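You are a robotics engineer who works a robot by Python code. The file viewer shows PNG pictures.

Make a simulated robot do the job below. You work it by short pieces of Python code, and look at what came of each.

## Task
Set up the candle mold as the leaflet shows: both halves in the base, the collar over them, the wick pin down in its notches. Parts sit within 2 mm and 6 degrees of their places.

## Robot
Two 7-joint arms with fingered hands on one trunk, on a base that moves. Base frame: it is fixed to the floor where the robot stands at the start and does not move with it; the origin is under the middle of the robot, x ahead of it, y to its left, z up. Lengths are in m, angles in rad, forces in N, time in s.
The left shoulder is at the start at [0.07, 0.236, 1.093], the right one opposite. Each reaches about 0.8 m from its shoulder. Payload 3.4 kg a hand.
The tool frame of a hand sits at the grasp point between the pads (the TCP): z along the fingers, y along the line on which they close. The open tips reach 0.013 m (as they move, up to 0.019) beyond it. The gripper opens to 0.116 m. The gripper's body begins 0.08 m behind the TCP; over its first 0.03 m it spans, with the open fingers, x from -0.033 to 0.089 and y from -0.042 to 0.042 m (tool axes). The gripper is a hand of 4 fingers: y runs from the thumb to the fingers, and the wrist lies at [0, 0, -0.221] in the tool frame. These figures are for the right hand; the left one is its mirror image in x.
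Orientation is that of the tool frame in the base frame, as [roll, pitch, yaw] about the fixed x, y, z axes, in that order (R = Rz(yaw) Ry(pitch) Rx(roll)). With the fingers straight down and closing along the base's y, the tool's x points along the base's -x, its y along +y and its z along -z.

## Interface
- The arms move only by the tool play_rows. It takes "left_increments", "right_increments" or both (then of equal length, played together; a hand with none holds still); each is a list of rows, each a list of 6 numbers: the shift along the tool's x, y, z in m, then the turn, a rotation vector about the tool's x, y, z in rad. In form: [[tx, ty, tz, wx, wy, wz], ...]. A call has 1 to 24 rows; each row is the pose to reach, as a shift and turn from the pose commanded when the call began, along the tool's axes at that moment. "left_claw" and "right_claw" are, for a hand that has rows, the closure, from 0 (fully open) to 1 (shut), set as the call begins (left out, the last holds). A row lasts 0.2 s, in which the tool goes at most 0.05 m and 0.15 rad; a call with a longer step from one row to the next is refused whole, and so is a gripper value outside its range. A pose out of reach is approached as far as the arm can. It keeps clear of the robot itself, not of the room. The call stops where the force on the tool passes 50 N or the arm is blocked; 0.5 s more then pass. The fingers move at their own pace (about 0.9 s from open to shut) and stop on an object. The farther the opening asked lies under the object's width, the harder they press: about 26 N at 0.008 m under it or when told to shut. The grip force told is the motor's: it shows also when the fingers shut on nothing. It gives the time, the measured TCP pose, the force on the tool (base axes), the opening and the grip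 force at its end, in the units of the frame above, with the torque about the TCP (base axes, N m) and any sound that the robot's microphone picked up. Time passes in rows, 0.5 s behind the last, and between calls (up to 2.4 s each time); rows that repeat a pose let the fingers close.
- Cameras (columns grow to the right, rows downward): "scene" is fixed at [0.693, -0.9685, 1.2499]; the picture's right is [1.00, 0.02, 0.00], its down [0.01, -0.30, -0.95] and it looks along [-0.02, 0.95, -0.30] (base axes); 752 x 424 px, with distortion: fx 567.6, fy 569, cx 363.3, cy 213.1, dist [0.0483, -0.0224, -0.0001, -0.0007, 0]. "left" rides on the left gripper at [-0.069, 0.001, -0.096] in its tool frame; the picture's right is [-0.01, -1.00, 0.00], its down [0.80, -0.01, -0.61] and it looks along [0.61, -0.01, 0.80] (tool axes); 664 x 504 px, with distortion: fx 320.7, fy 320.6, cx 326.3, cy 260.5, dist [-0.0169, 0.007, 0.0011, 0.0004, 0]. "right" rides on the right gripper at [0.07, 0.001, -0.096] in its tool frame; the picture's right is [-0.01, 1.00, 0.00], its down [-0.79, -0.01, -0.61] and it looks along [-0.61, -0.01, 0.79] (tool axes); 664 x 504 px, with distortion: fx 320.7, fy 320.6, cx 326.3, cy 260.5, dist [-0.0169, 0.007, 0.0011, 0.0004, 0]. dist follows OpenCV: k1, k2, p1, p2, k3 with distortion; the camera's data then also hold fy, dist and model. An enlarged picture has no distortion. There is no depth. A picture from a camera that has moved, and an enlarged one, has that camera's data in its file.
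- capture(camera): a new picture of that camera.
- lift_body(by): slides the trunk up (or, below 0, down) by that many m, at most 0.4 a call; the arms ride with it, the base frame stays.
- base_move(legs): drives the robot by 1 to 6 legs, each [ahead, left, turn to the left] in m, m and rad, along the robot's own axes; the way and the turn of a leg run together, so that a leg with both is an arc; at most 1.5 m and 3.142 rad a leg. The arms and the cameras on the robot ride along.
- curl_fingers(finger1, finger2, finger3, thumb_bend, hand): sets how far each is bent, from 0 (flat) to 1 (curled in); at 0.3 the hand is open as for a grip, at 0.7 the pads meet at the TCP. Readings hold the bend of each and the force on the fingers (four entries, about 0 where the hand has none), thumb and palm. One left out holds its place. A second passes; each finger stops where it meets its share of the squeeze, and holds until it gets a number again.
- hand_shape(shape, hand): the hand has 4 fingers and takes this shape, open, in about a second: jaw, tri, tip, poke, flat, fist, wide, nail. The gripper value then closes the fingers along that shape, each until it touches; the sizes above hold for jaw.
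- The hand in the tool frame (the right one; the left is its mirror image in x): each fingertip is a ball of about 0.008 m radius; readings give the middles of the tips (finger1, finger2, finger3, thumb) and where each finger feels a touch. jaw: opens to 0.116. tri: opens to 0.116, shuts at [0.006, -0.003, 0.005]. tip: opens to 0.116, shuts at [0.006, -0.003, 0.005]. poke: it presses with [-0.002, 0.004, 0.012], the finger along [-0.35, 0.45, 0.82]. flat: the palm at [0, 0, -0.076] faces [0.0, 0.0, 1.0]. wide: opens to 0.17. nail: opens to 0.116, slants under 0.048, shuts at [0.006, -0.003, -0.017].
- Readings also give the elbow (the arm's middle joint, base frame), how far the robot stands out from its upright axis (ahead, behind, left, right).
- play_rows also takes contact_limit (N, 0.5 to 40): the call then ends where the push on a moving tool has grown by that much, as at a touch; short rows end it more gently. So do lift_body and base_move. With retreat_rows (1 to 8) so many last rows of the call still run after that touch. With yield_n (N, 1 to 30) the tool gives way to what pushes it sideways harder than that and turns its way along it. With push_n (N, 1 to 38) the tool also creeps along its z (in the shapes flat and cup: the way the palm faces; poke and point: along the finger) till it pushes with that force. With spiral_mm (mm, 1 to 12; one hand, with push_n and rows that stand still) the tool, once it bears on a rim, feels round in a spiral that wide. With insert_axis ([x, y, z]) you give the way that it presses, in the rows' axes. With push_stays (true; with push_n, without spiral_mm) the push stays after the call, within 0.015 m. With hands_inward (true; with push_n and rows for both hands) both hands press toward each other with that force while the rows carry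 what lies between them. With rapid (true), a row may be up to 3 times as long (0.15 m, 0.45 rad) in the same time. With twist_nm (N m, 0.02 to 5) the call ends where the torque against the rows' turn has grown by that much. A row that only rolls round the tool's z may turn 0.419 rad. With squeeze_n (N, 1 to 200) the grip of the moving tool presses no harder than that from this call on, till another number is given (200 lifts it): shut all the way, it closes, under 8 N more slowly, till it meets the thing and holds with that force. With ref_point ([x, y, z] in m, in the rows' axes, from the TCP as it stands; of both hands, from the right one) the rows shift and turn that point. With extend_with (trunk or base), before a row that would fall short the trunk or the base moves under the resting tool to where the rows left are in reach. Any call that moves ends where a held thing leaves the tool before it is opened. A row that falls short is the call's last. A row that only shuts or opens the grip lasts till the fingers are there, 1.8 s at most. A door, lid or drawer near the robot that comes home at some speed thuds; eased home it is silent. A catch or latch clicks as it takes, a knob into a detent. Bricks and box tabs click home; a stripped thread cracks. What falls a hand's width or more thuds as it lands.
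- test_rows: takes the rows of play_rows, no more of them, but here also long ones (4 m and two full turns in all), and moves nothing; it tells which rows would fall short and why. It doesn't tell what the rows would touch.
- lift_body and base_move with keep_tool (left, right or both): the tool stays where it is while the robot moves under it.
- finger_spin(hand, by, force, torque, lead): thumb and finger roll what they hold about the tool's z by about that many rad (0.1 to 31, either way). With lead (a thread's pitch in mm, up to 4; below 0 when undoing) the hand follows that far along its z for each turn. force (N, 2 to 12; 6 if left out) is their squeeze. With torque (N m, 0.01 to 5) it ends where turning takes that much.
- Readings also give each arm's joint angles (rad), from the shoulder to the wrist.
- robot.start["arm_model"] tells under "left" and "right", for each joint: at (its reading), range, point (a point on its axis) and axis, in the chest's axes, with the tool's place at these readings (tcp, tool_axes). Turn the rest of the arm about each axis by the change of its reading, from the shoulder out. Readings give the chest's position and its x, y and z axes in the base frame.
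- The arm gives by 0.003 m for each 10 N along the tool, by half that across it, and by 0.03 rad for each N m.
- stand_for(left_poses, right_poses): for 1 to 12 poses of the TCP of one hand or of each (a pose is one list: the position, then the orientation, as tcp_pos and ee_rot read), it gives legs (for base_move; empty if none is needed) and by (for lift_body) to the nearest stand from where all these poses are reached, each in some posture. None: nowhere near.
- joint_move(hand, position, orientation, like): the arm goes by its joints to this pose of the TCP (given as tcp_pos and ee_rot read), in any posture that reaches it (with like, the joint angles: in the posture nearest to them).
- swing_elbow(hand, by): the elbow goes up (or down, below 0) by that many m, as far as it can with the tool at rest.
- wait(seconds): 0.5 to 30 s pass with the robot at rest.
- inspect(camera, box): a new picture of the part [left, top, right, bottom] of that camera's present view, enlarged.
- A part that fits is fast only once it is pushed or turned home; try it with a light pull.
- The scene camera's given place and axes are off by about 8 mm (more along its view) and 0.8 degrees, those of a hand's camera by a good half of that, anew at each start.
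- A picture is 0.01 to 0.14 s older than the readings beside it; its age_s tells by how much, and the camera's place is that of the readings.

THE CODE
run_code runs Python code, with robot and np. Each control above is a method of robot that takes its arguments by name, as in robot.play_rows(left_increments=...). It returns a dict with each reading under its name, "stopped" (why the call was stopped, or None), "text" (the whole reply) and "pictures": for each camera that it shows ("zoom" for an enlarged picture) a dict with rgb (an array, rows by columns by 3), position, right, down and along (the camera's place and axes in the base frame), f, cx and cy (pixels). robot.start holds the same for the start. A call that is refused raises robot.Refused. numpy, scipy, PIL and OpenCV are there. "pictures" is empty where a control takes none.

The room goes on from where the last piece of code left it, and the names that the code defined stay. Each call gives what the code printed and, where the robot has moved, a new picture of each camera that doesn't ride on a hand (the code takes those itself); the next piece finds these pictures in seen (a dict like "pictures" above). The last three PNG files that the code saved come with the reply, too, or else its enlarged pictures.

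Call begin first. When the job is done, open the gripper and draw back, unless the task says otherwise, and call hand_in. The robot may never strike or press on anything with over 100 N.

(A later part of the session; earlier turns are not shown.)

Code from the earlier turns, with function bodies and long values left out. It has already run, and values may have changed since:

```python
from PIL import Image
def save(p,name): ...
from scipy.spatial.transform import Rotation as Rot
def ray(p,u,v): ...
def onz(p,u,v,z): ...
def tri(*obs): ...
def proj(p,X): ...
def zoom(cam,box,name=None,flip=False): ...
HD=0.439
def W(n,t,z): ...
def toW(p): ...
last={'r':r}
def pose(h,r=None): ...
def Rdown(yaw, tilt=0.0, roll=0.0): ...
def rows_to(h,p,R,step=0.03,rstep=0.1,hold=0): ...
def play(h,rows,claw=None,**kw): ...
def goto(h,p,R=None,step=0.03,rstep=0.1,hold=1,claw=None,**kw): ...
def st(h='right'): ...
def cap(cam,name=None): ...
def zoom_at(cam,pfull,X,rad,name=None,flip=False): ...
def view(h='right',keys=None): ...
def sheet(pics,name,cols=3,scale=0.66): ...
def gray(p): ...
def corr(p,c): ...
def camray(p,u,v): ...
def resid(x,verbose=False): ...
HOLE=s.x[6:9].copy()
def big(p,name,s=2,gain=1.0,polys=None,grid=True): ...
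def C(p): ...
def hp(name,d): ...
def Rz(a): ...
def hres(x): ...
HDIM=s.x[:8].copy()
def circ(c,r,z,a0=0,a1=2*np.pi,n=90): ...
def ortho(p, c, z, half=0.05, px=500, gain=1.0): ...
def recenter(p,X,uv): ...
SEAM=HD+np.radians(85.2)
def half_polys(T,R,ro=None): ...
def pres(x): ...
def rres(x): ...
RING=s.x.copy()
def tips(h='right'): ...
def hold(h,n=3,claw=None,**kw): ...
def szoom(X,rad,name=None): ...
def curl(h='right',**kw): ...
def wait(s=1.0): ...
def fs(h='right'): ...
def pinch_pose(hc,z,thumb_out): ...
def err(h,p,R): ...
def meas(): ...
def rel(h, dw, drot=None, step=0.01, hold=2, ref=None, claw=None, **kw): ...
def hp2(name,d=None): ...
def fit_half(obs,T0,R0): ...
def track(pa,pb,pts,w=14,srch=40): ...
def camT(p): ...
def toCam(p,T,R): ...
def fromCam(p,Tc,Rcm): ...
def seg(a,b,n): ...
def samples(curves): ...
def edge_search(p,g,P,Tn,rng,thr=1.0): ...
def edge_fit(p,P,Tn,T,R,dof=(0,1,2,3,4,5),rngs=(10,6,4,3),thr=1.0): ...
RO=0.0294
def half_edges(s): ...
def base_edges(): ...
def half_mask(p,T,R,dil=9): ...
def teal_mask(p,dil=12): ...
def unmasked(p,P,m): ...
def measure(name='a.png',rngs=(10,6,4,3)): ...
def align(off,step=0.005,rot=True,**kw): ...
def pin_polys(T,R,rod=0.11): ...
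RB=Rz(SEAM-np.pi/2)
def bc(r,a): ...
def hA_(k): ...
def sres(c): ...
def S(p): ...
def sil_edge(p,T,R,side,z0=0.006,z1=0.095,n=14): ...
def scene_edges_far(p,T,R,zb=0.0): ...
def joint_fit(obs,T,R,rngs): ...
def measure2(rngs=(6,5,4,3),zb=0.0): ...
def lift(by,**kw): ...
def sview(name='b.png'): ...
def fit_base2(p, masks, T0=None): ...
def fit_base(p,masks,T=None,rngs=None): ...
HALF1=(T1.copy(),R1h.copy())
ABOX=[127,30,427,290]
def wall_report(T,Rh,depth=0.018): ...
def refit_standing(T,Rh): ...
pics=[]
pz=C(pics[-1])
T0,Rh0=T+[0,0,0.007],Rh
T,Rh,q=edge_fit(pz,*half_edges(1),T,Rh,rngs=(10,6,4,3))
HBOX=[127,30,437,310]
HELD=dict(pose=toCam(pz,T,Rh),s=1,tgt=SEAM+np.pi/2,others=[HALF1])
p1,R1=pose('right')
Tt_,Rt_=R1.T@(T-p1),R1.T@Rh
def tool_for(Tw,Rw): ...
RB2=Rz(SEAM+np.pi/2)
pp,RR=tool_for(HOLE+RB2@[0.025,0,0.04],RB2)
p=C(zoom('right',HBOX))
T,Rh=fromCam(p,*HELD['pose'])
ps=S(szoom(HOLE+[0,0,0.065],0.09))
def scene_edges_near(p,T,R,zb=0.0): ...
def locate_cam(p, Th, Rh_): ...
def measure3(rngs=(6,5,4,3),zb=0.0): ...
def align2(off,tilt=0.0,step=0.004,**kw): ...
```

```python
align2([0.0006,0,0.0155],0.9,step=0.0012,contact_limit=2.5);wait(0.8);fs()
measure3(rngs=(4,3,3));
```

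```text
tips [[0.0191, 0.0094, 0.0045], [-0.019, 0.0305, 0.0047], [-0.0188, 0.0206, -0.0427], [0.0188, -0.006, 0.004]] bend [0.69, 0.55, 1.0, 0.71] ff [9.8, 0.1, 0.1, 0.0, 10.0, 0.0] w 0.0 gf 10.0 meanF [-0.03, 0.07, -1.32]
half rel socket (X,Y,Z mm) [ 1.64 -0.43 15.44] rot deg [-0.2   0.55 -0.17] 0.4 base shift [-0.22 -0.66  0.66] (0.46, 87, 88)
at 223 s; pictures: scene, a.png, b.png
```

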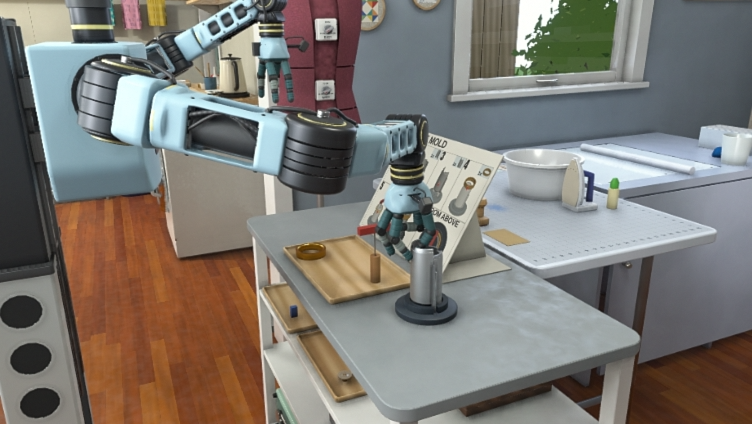

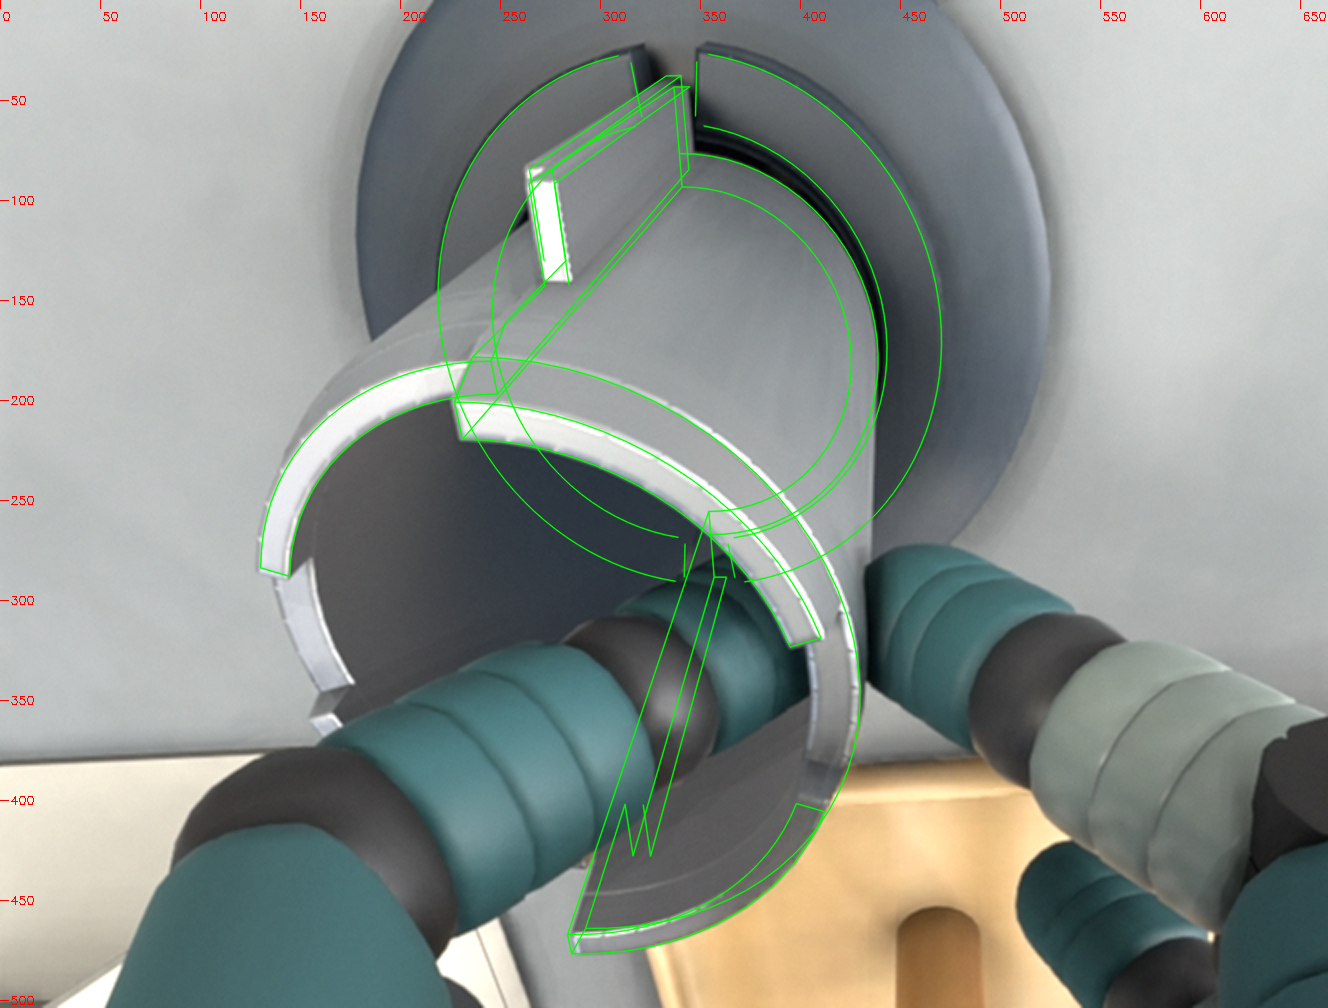

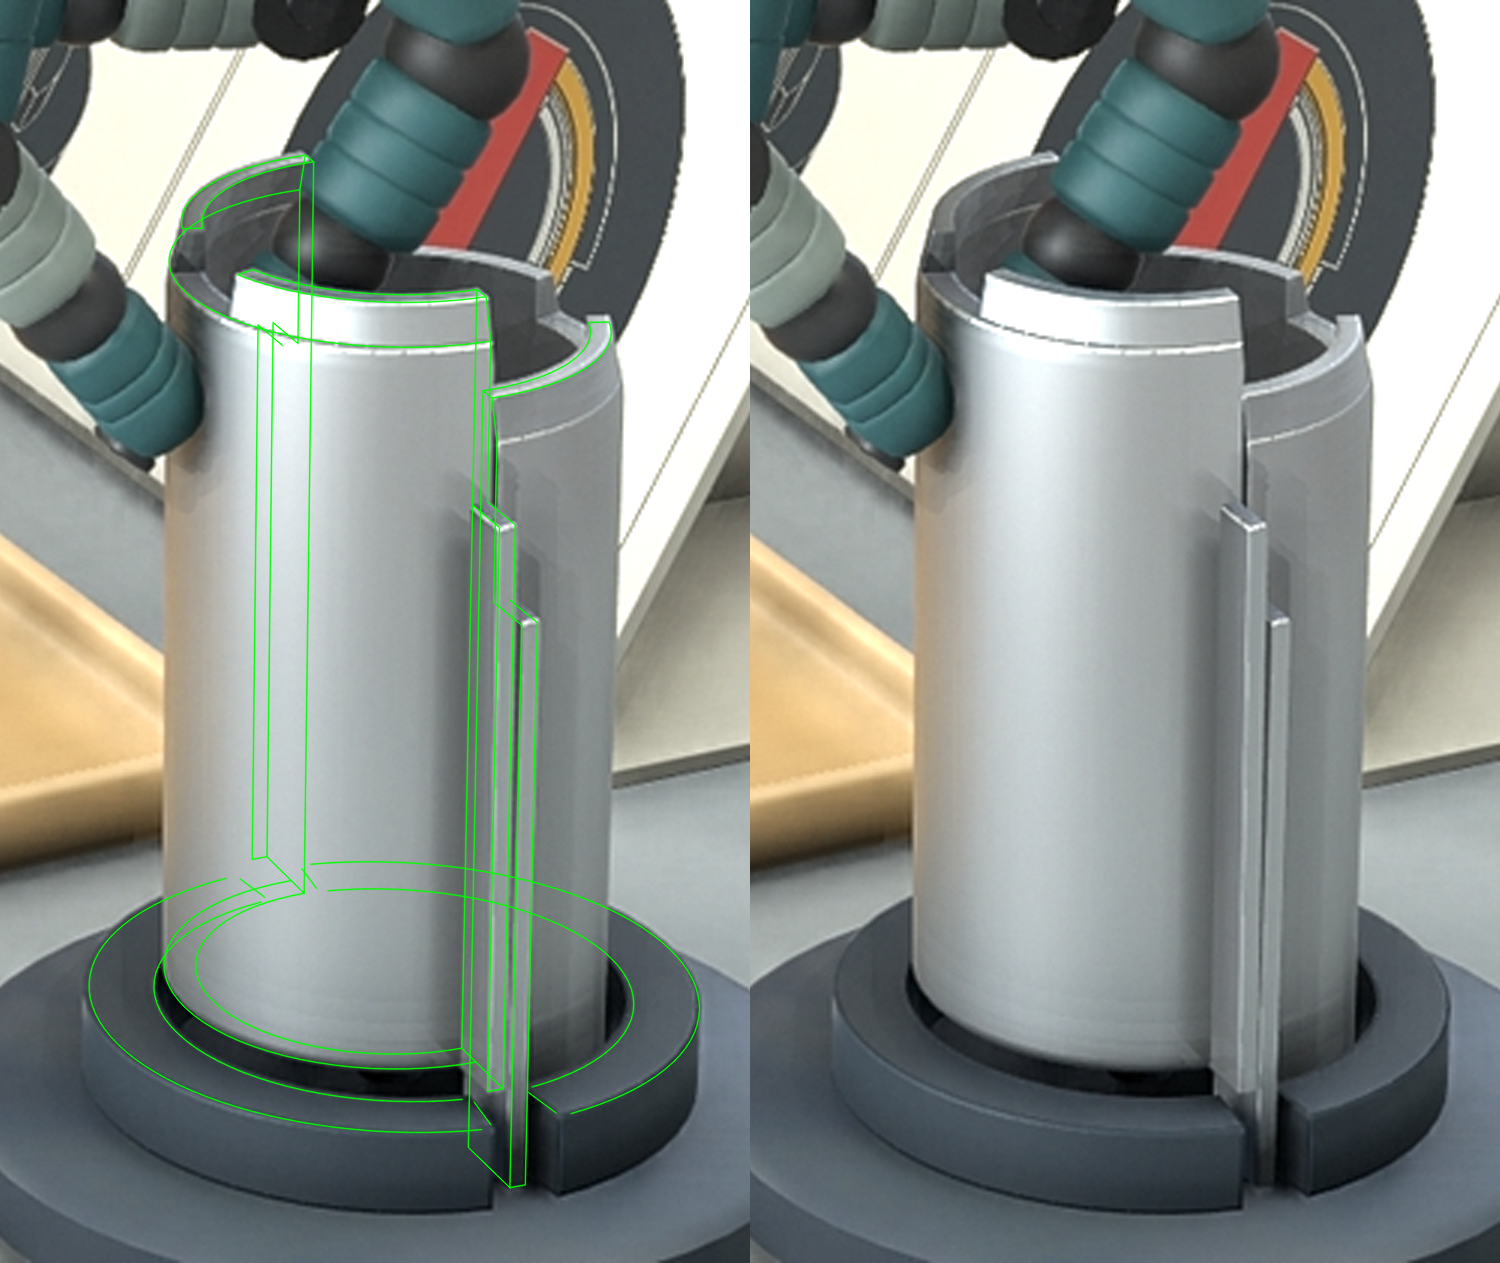

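```python
rel('right',RB2@[-0.0012,0.0002,-0.0005],step=0.0006,contact_limit=2.5);wait(0.5)
T,Rh=measure3(rngs=(4,3,3));off=RB2.T@(T-HOLE)
if off[0]<1.15e-3:
    rel('right',[0,0,-0.008],step=0.001,contact_limit=2.5);wait(0.8);st();fs()
    measure3(rngs=(4,3,3),zb=0.008)
```

```text
half rel socket (X,Y,Z mm) [ 1.06 -0.6  14.57] rot deg [-0.12 -0.03 -0.88] 0.49 base shift [-0.3  -0.07  1.57] (0.52, 88, 88)
right W [ 0.7033 -0.2962  0.856 ] pos [0.7625, 0.0308, 0.856] rot [-3.087, 0.02, -1.227] F [0.9, -0.3, -1.1] T [0.02, 0.04, -0.02] w 0.0 gf 9.8 q [1.283, 0.717, -1.438, 1.497, -1.812, 1.445, 0.871]
tips [[0.0188, 0.0101, 0.0036], [-0.019, 0.0305, 0.0047], [-0.0188, 0.0206, -0.0427], [0.0188, -0.006, 0.004]] bend [0.69, 0.55, 1.0, 0.71] ff [9.8, 0.0, 0.1, 0.0, 10.0, 0.0] w 0.0 gf 9.8 meanF [-0.08, 0.3, -1.53]
half rel socket (X,Y,Z mm) [2.59 2.54 7.09] rot deg [ 0.86 -0.85 -0.38] 0.45 base shift [ 0.05 -0.32 -0.22] (0.49, 83, 84)
at 228 s; pictures: scene, a.png, b.png
```

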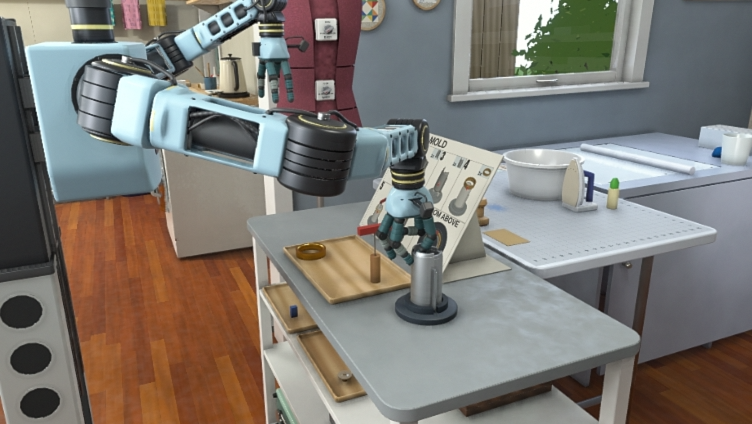

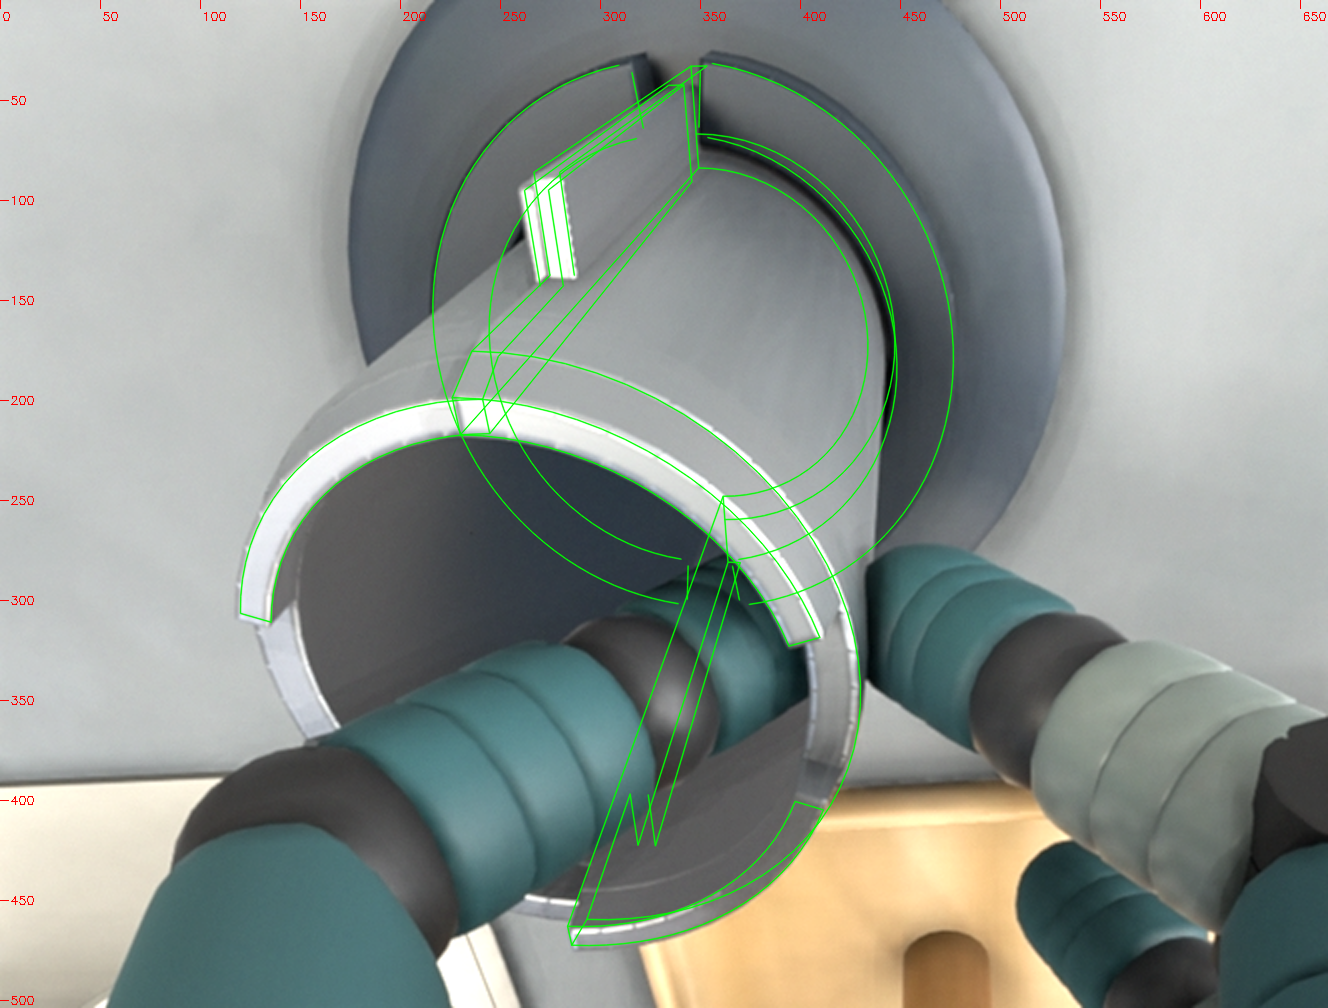

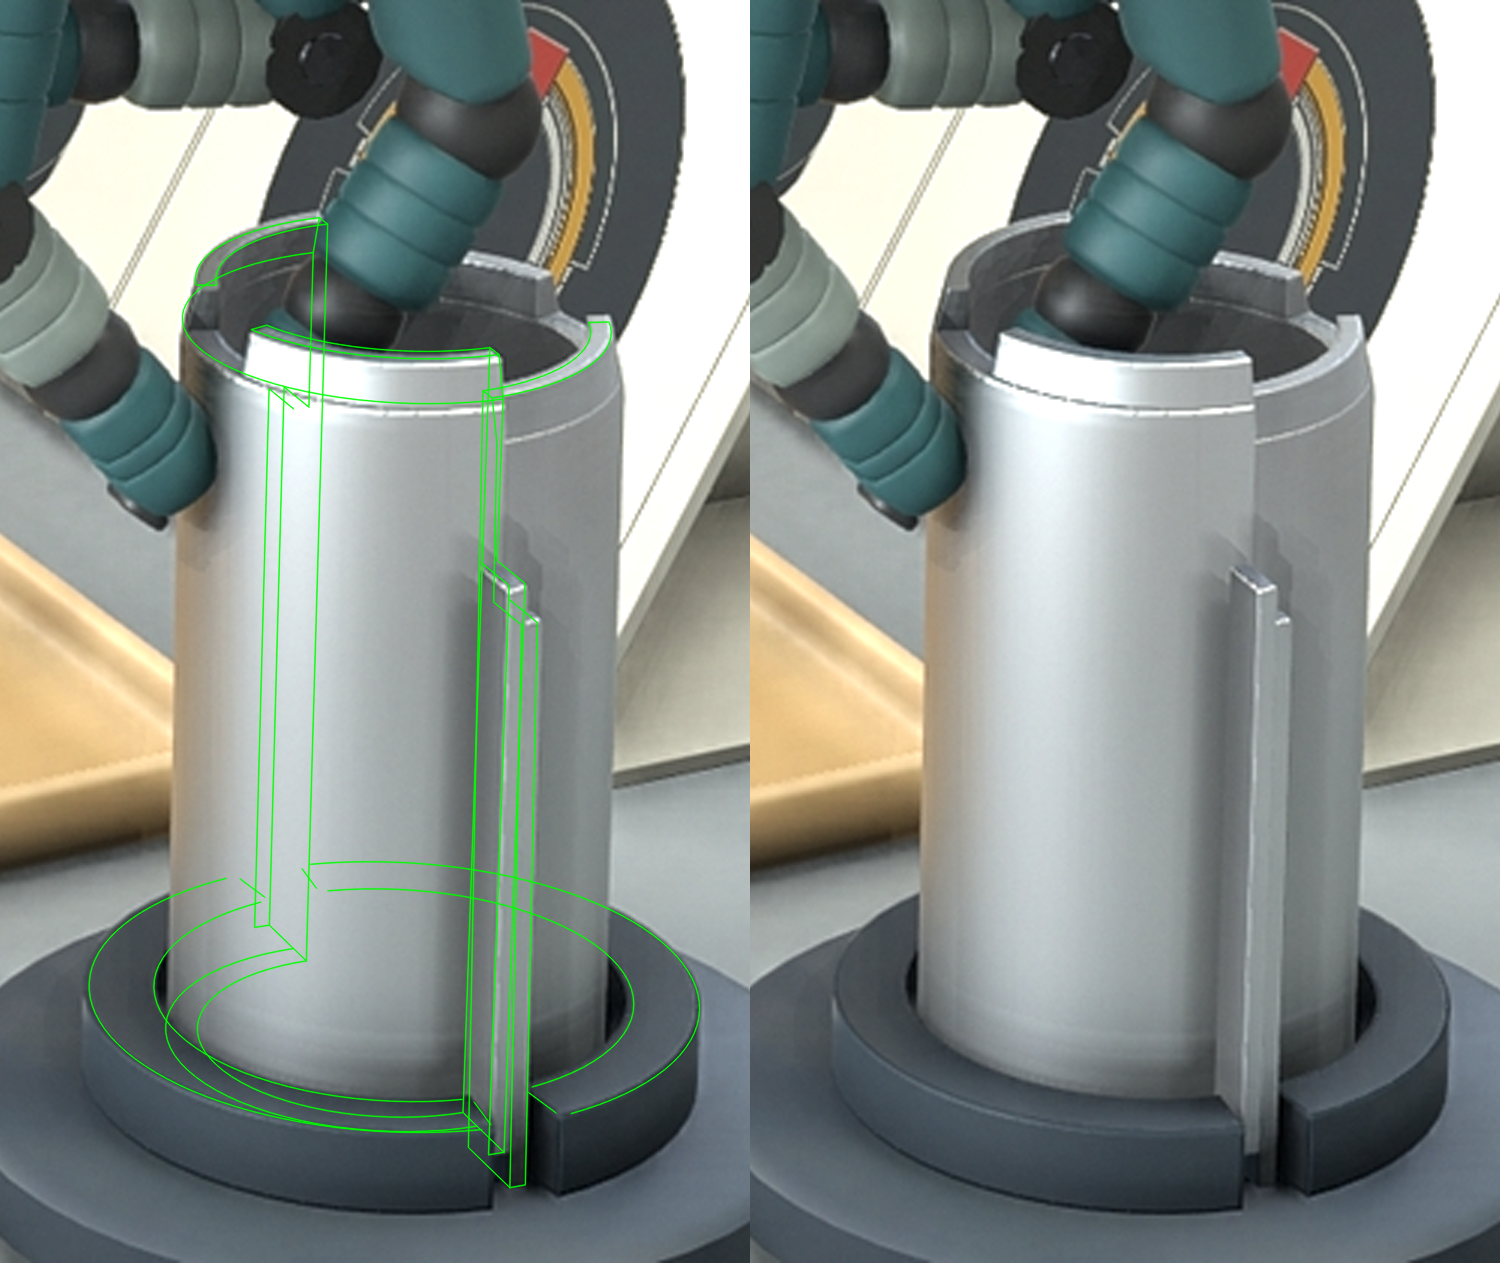

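```python
rel('right',RB2@[0.0003,0,-0.0055],step=0.001,contact_limit=2.5);wait(0.8);st();fs()
ps,im1=sview()
for k in range(2):
    if last['r']['right_mean force'][2]<-0.2:
        rel('right',[0,0,-0.0012],step=0.0006,contact_limit=2.5);wait(0.8);st();fs()
ps,im2=sview();Image.fromarray(np.hstack([im1,im2])).save('b.png');zoom('right',HBOX,'a.png');
```

```text
right W [ 0.7031 -0.2982  0.8494] pos [0.7632, 0.0289, 0.8494] rot [-3.087, 0.019, -1.227] F [-0.6, 0.3, -1.5] T [0.04, 0.02, 0.03] w 0.0 gf 9.5 q [1.274, 0.716, -1.442, 1.494, -1.819, 1.433, 0.871]
tips [[0.0188, 0.0101, 0.0036], [-0.019, 0.0305, 0.0047], [-0.0188, 0.0206, -0.0427], [0.0188, -0.006, 0.004]] bend [0.69, 0.55, 1.0, 0.71] ff [9.9, 0.1, 0.0, 0.1, 9.9, 0.1] w 0.0 gf 9.5 meanF [-0.42, 0.47, -0.83]
right W [ 0.7028 -0.2982  0.8491] pos [0.7629, 0.0288, 0.8491] rot [-3.087, 0.019, -1.225] F [0.0, 0.2, 0.2] T [0.01, -0.01, 0.0] w 0.0 gf 10.3 q [1.272, 0.716, -1.443, 1.494, -1.82, 1.433, 0.871]
tips [[0.0188, 0.0101, 0.0036], [-0.019, 0.0305, 0.0047], [-0.0188, 0.0206, -0.0427], [0.0188, -0.006, 0.004]] bend [0.69, 0.55, 1.0, 0.71] ff [10.1, 0.0, 0.0, 0.0, 10.3, 0.0] w 0.0 gf 10.3 meanF [-0.07, 0.47, 0.64]
at 232 s; pictures: scene, b.png, a.png
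```

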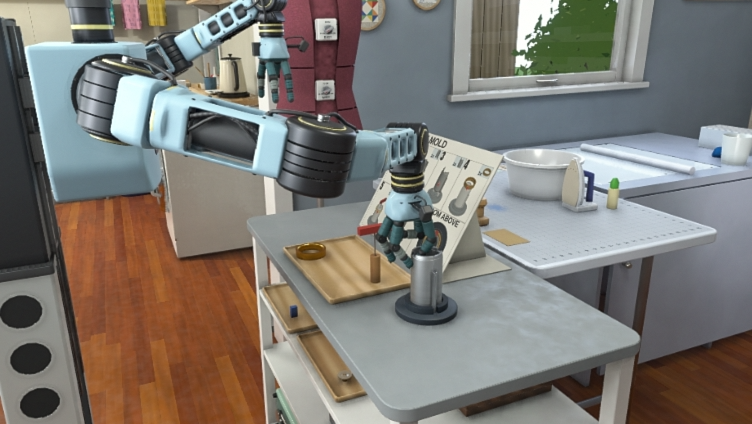

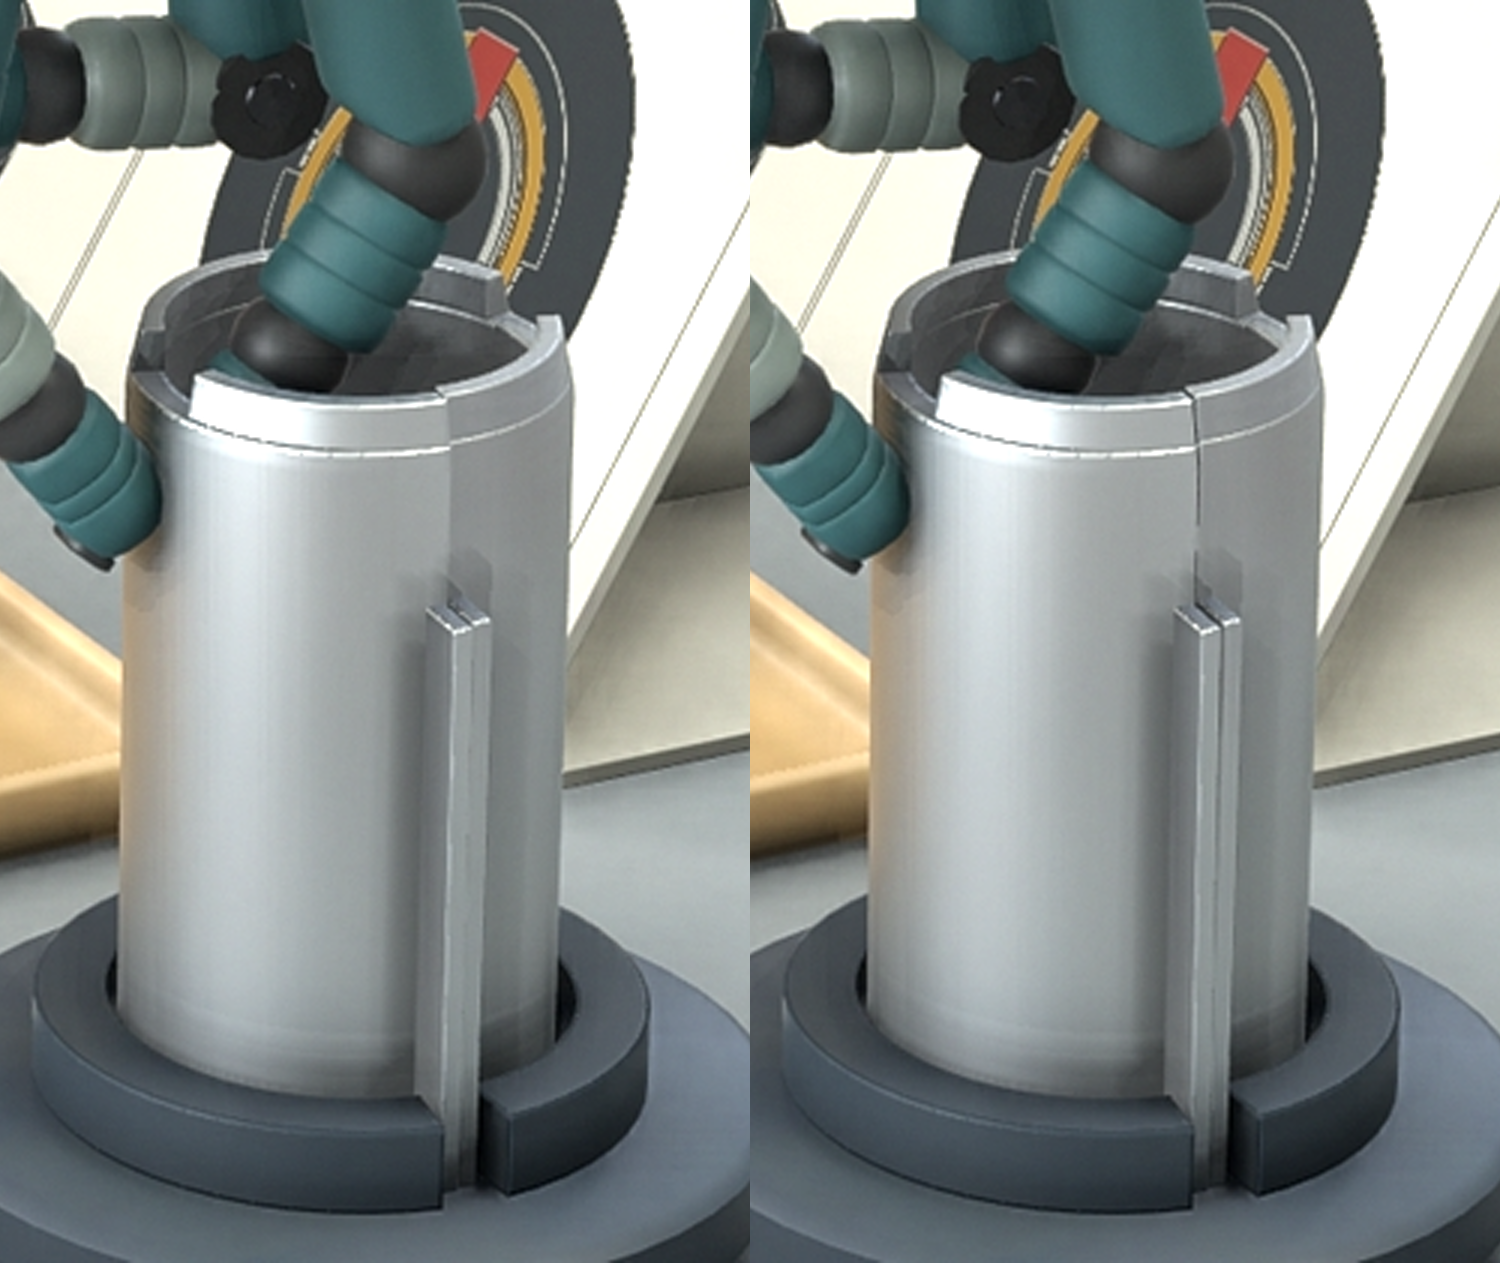

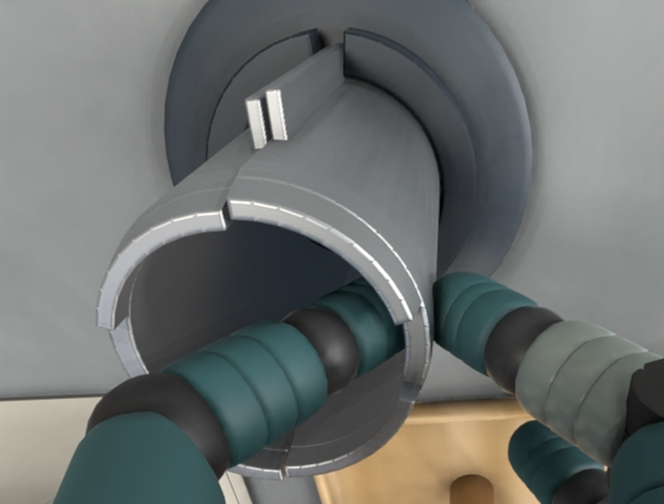

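```python
curl(finger1=0.69,thumb_bend=0.69);curl(finger1=0.65,thumb_bend=0.65);wait(0.6);fs()
rel('right',[0,0,0.05],step=0.005,contact_limit=2.5);st()
goto('right',W(0.725,-0.31,0.96),Rdown(SEAM),0.015,0.06)
curl(finger1=0.3,thumb_bend=0.3,finger2=0.3,finger3=0.3);wait(1.5)
pf=cap('right'); zt=zoom_at('right',pf,HOLE+[0,0,0.06],0.06);big(zt,'a.png',2,1.2)
ps,im1=sview();Image.fromarray(im1).save('b.png')
```

```text
curl {'finger1': 0.69, 'thumb_bend': 0.69} tips [[0.019, 0.0107, 0.0038], [-0.019, 0.0305, 0.0047], [-0.0188, 0.0206, -0.0427], [0.0189, -0.0082, 0.0038]] bend [0.69, 0.55, 1.0, 0.69] ff [1.1, 0.1, 0.0, 0.1, 1.7, 0.0] w 0.0032 gf 1.2
curl {'finger1': 0.65, 'thumb_bend': 0.65} tips [[0.0189, 0.0161, 0.0032], [-0.019, 0.0305, 0.0047], [-0.0188, 0.0206, -0.0427], [0.0186, -0.015, 0.005]] bend [0.65, 0.55, 1.0, 0.65] ff [0.0, 0.1, 0.0, 0.0, 0.1, 0.1] w 0.016 gf 0.2
tips [[0.0192, 0.0149, 0.0038], [-0.019, 0.0305, 0.0047], [-0.0188, 0.0206, -0.0427], [0.0186, -0.015, 0.005]] bend [0.65, 0.55, 1.0, 0.65] ff [0.1, 0.0, 0.1, 0.1, 0.1, 0.0] w 0.0157 gf 0.1 meanF [-0.03, -0.25, 0.11]
right W [ 0.7021 -0.2976  0.8975] pos [0.762, 0.029, 0.8975] rot [-3.087, 0.019, -1.227] F [0.5, -0.4, -1.1] T [-0.01, 0.0, 0.01] w 0.0157 gf 0.1 q [1.344, 0.737, -1.4, 1.541, -1.77, 1.531, 0.883]
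curl {'finger1': 0.3, 'thumb_bend': 0.3, 'finger2': 0.3, 'finger3': 0.3} tips [[0.0198, 0.056, 0.0057], [-0.0198, 0.0568, 0.0061], [-0.0193, -0.0057, -0.0085], [0.018, -0.0655, 0.0051]] bend [0.37, 0.36, 0.74, 0.31] ff [0.1, 0.1, 0.1, 0.0, 0.0, 0.0] w 0.1062 gf 0.2
at 242 s; pictures: scene, a.png, b.png
```

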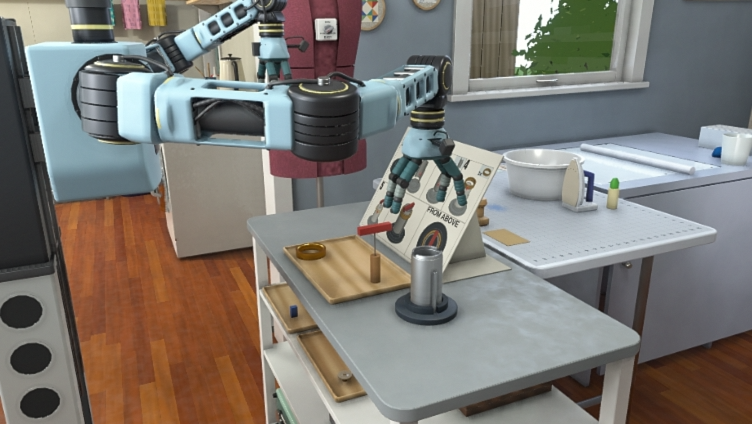

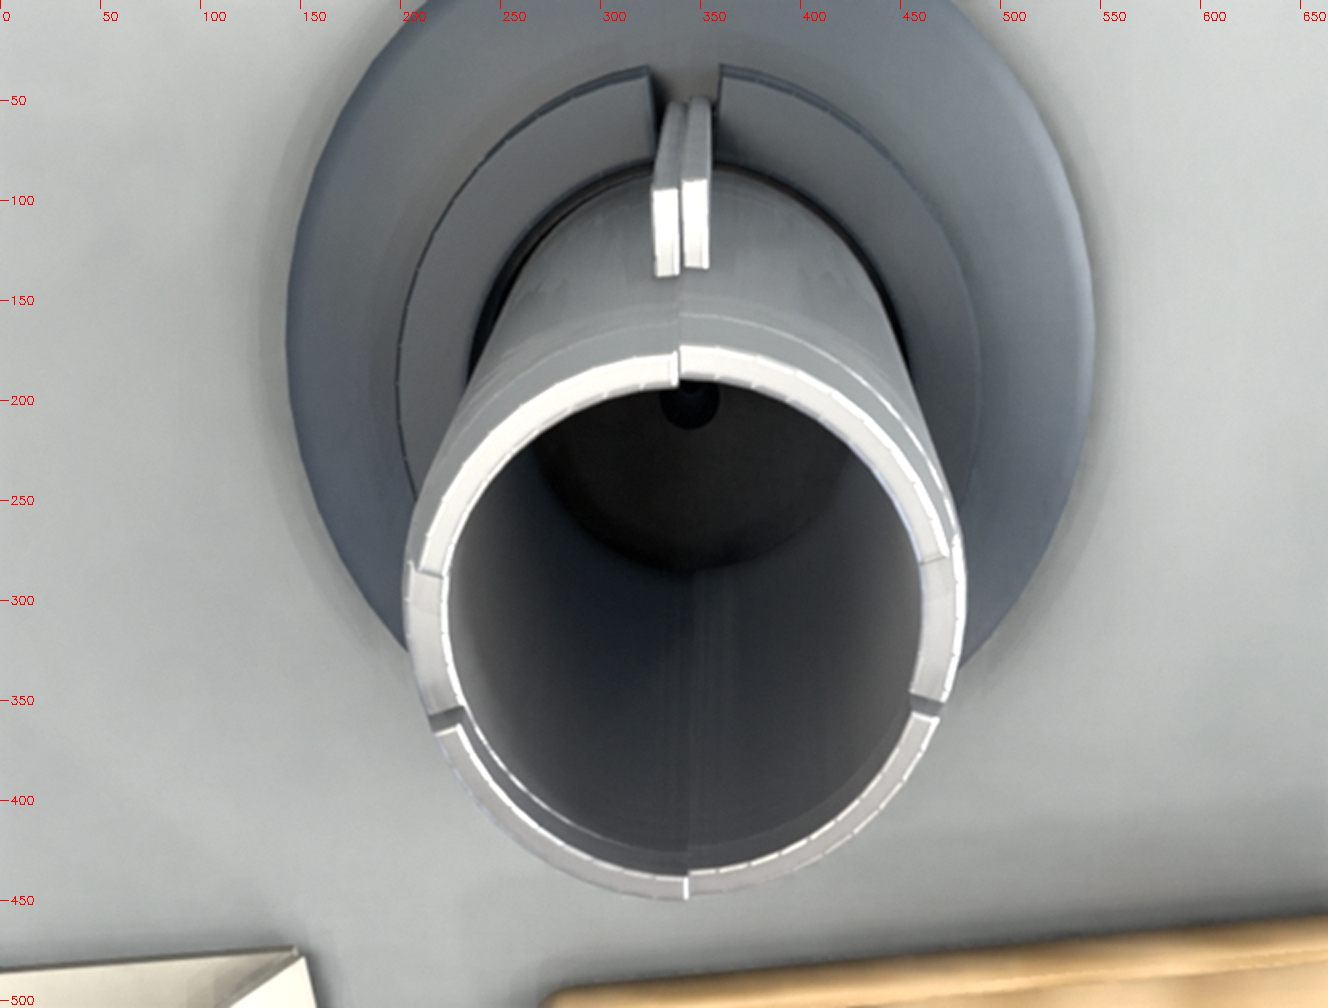

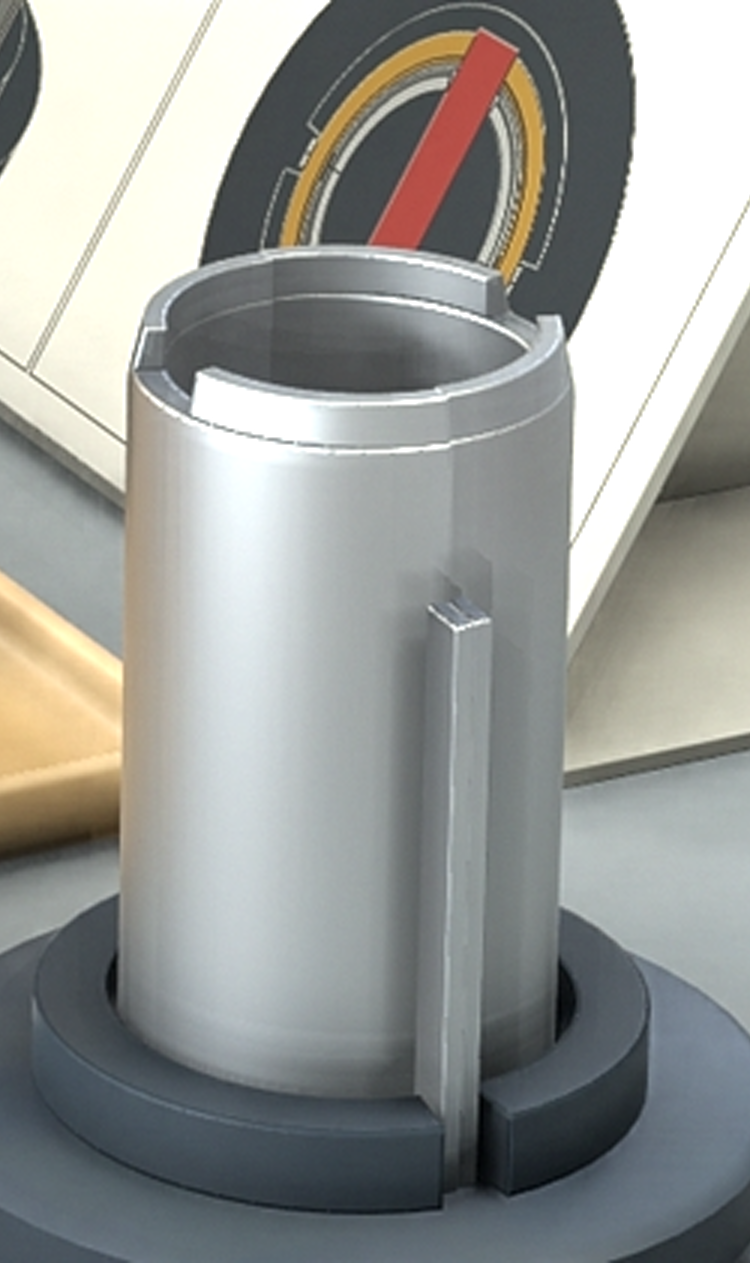

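```python
last['r']=robot.hand_shape(shape='jaw',hand='right')
goto('right',W(0.68,-0.15,0.97),Rdown(HD+np.radians(135)),0.03,0.12)
goto('right',W(0.63,0.03,0.95),Rdown(HD+np.pi),0.03,0.12,claw=0.2)
goto('right',W(0.6203,0.0417,0.83),Rdown(HD+np.pi),0.02,hold=3);st();fs()
pf=cap('right');zr=C(zoom_at('right',pf,RING[:3],0.065))
def ring_polys(T,R): return [circ((0,0),r_,z)@R.T+T for r_,z in ((RING[3],0),(RING[4],0),(RING[3],-0.015))]
def ring_edges(): return samples([circ((0,0),RING[3],0,n=70),circ((0,0),RING[4],0,n=60)])
big(zr,'a.png',2,polys=ring_polys(RING[:3],np.eye(3)))
Image.fromarray(ortho(C(pf),RING[:2],0.756,0.08,800)).save('b.png')
```

```text
right W [0.6221 0.0424 0.8289] pos [0.5451, 0.3028, 0.8289] rot [3.138, -0.002, 0.44] F [-0.1, 0.4, -0.3] T [-0.02, 0.0, 0.0] w 0.0929 gf 0.1 q [1.309, -0.3, -1.623, 0.862, -1.78, 1.426, -0.389]
tips [[0.019, 0.0539, 0.0047], [-0.0192, 0.0537, 0.0048], [-0.0187, -0.0543, 0.005], [0.0187, -0.0547, 0.0054]] bend [0.38, 0.38, 0.38, 0.38] ff [0.0, 0.0, 0.1, 0.1, 0.0, 0.1] w 0.0929 gf 0.1 meanF [-0.03, 0.17, -0.34]
at 250 s; pictures: scene, a.png, b.png
```

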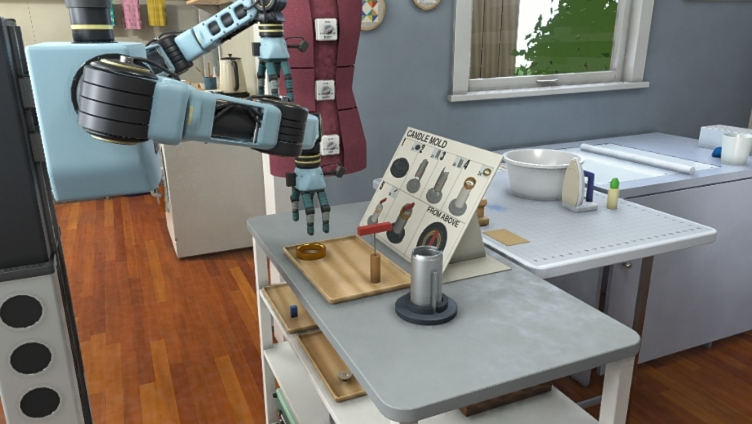

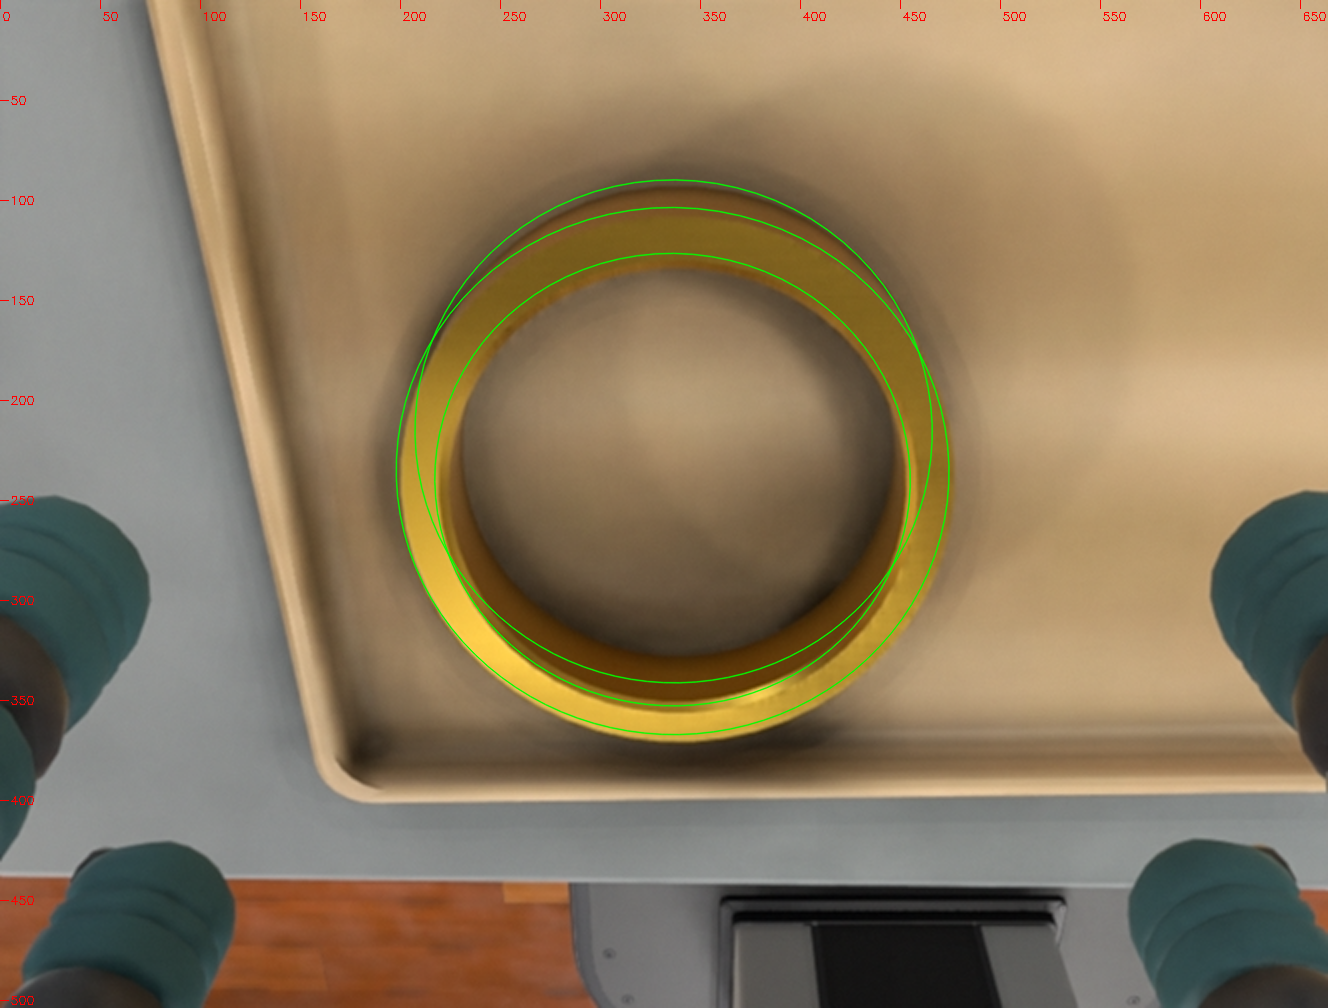

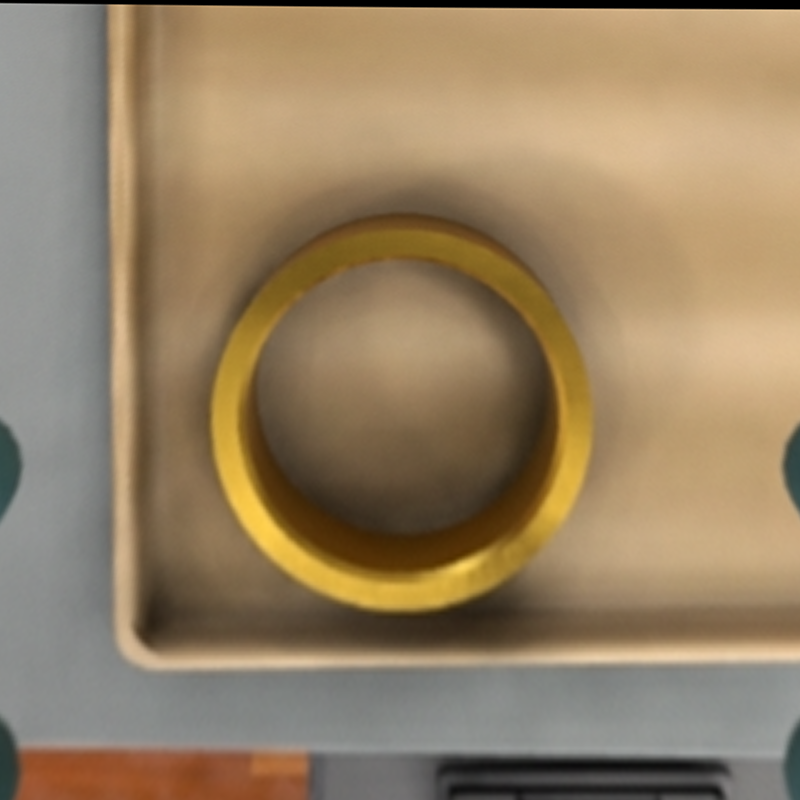

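```python
def ring_mask_fit(p,T,R,dof,rngs):
    P,Tn=ring_edges();k=unmasked(p,P@R.T+T,teal_mask(p,8));return edge_fit(p,P[k],Tn[k],T,R,dof=dof,rngs=rngs)
Tr,Rr,q=ring_mask_fit(zr,RING[:3].copy(),np.eye(3),(0,1,2),(8,5,3));print(toW(Tr),q)
GP=np.array([-0.0005,0.0026,0.002])   # middle of the four fingertips in the calibrated tool frame
p1,R1=pose('right');tgt=Tr+[0,0,0.018]
rel('right',tgt-(p1+R1@GP),step=0.01,claw=0.385,hold=4);wait(0.6);st();fs()
RBOX=[137,90,517,380]
zr=C(zoom('right',RBOX));Tr,Rr,q=ring_mask_fit(zr,Tr,np.eye(3),(0,1,2),(10,7,4,3));p1,R1=pose('right');print('ring top in tool - GP',(R1.T@(Tr-p1)-GP)*1000,q)
big(zr,'a.png',2,polys=ring_polys(Tr,Rr));szoom(RING[:3]+[0,0,0.02],0.06,'b.png');
```

```text
[0.6194 0.0411 0.7634] (0.17, 130, 130)
right W [0.6186 0.0435 0.7832] pos [0.5414, 0.3023, 0.7832] rot [3.14, -0.002, 0.44] F [0.5, 0.2, -0.1] T [0.01, 0.01, 0.0] w 0.071 gf 0.1 q [1.223, -0.351, -1.677, 0.744, -1.81, 1.344, -0.433]
tips [[0.0189, 0.043, 0.0055], [-0.019, 0.044, 0.0051], [-0.0188, -0.043, 0.0041], [0.0186, -0.0424, 0.005]] bend [0.46, 0.45, 0.46, 0.46] ff [0.0, 0.0, 0.0, 0.1, 0.1, 0.1] w 0.071 gf 0.1 meanF [-0.25, -0.28, -0.17]
ring top in tool - GP [ 0.3491 -0.9259 17.687 ] (0.06, 129, 130)
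at 252 s; pictures: scene, a.png, b.png
```

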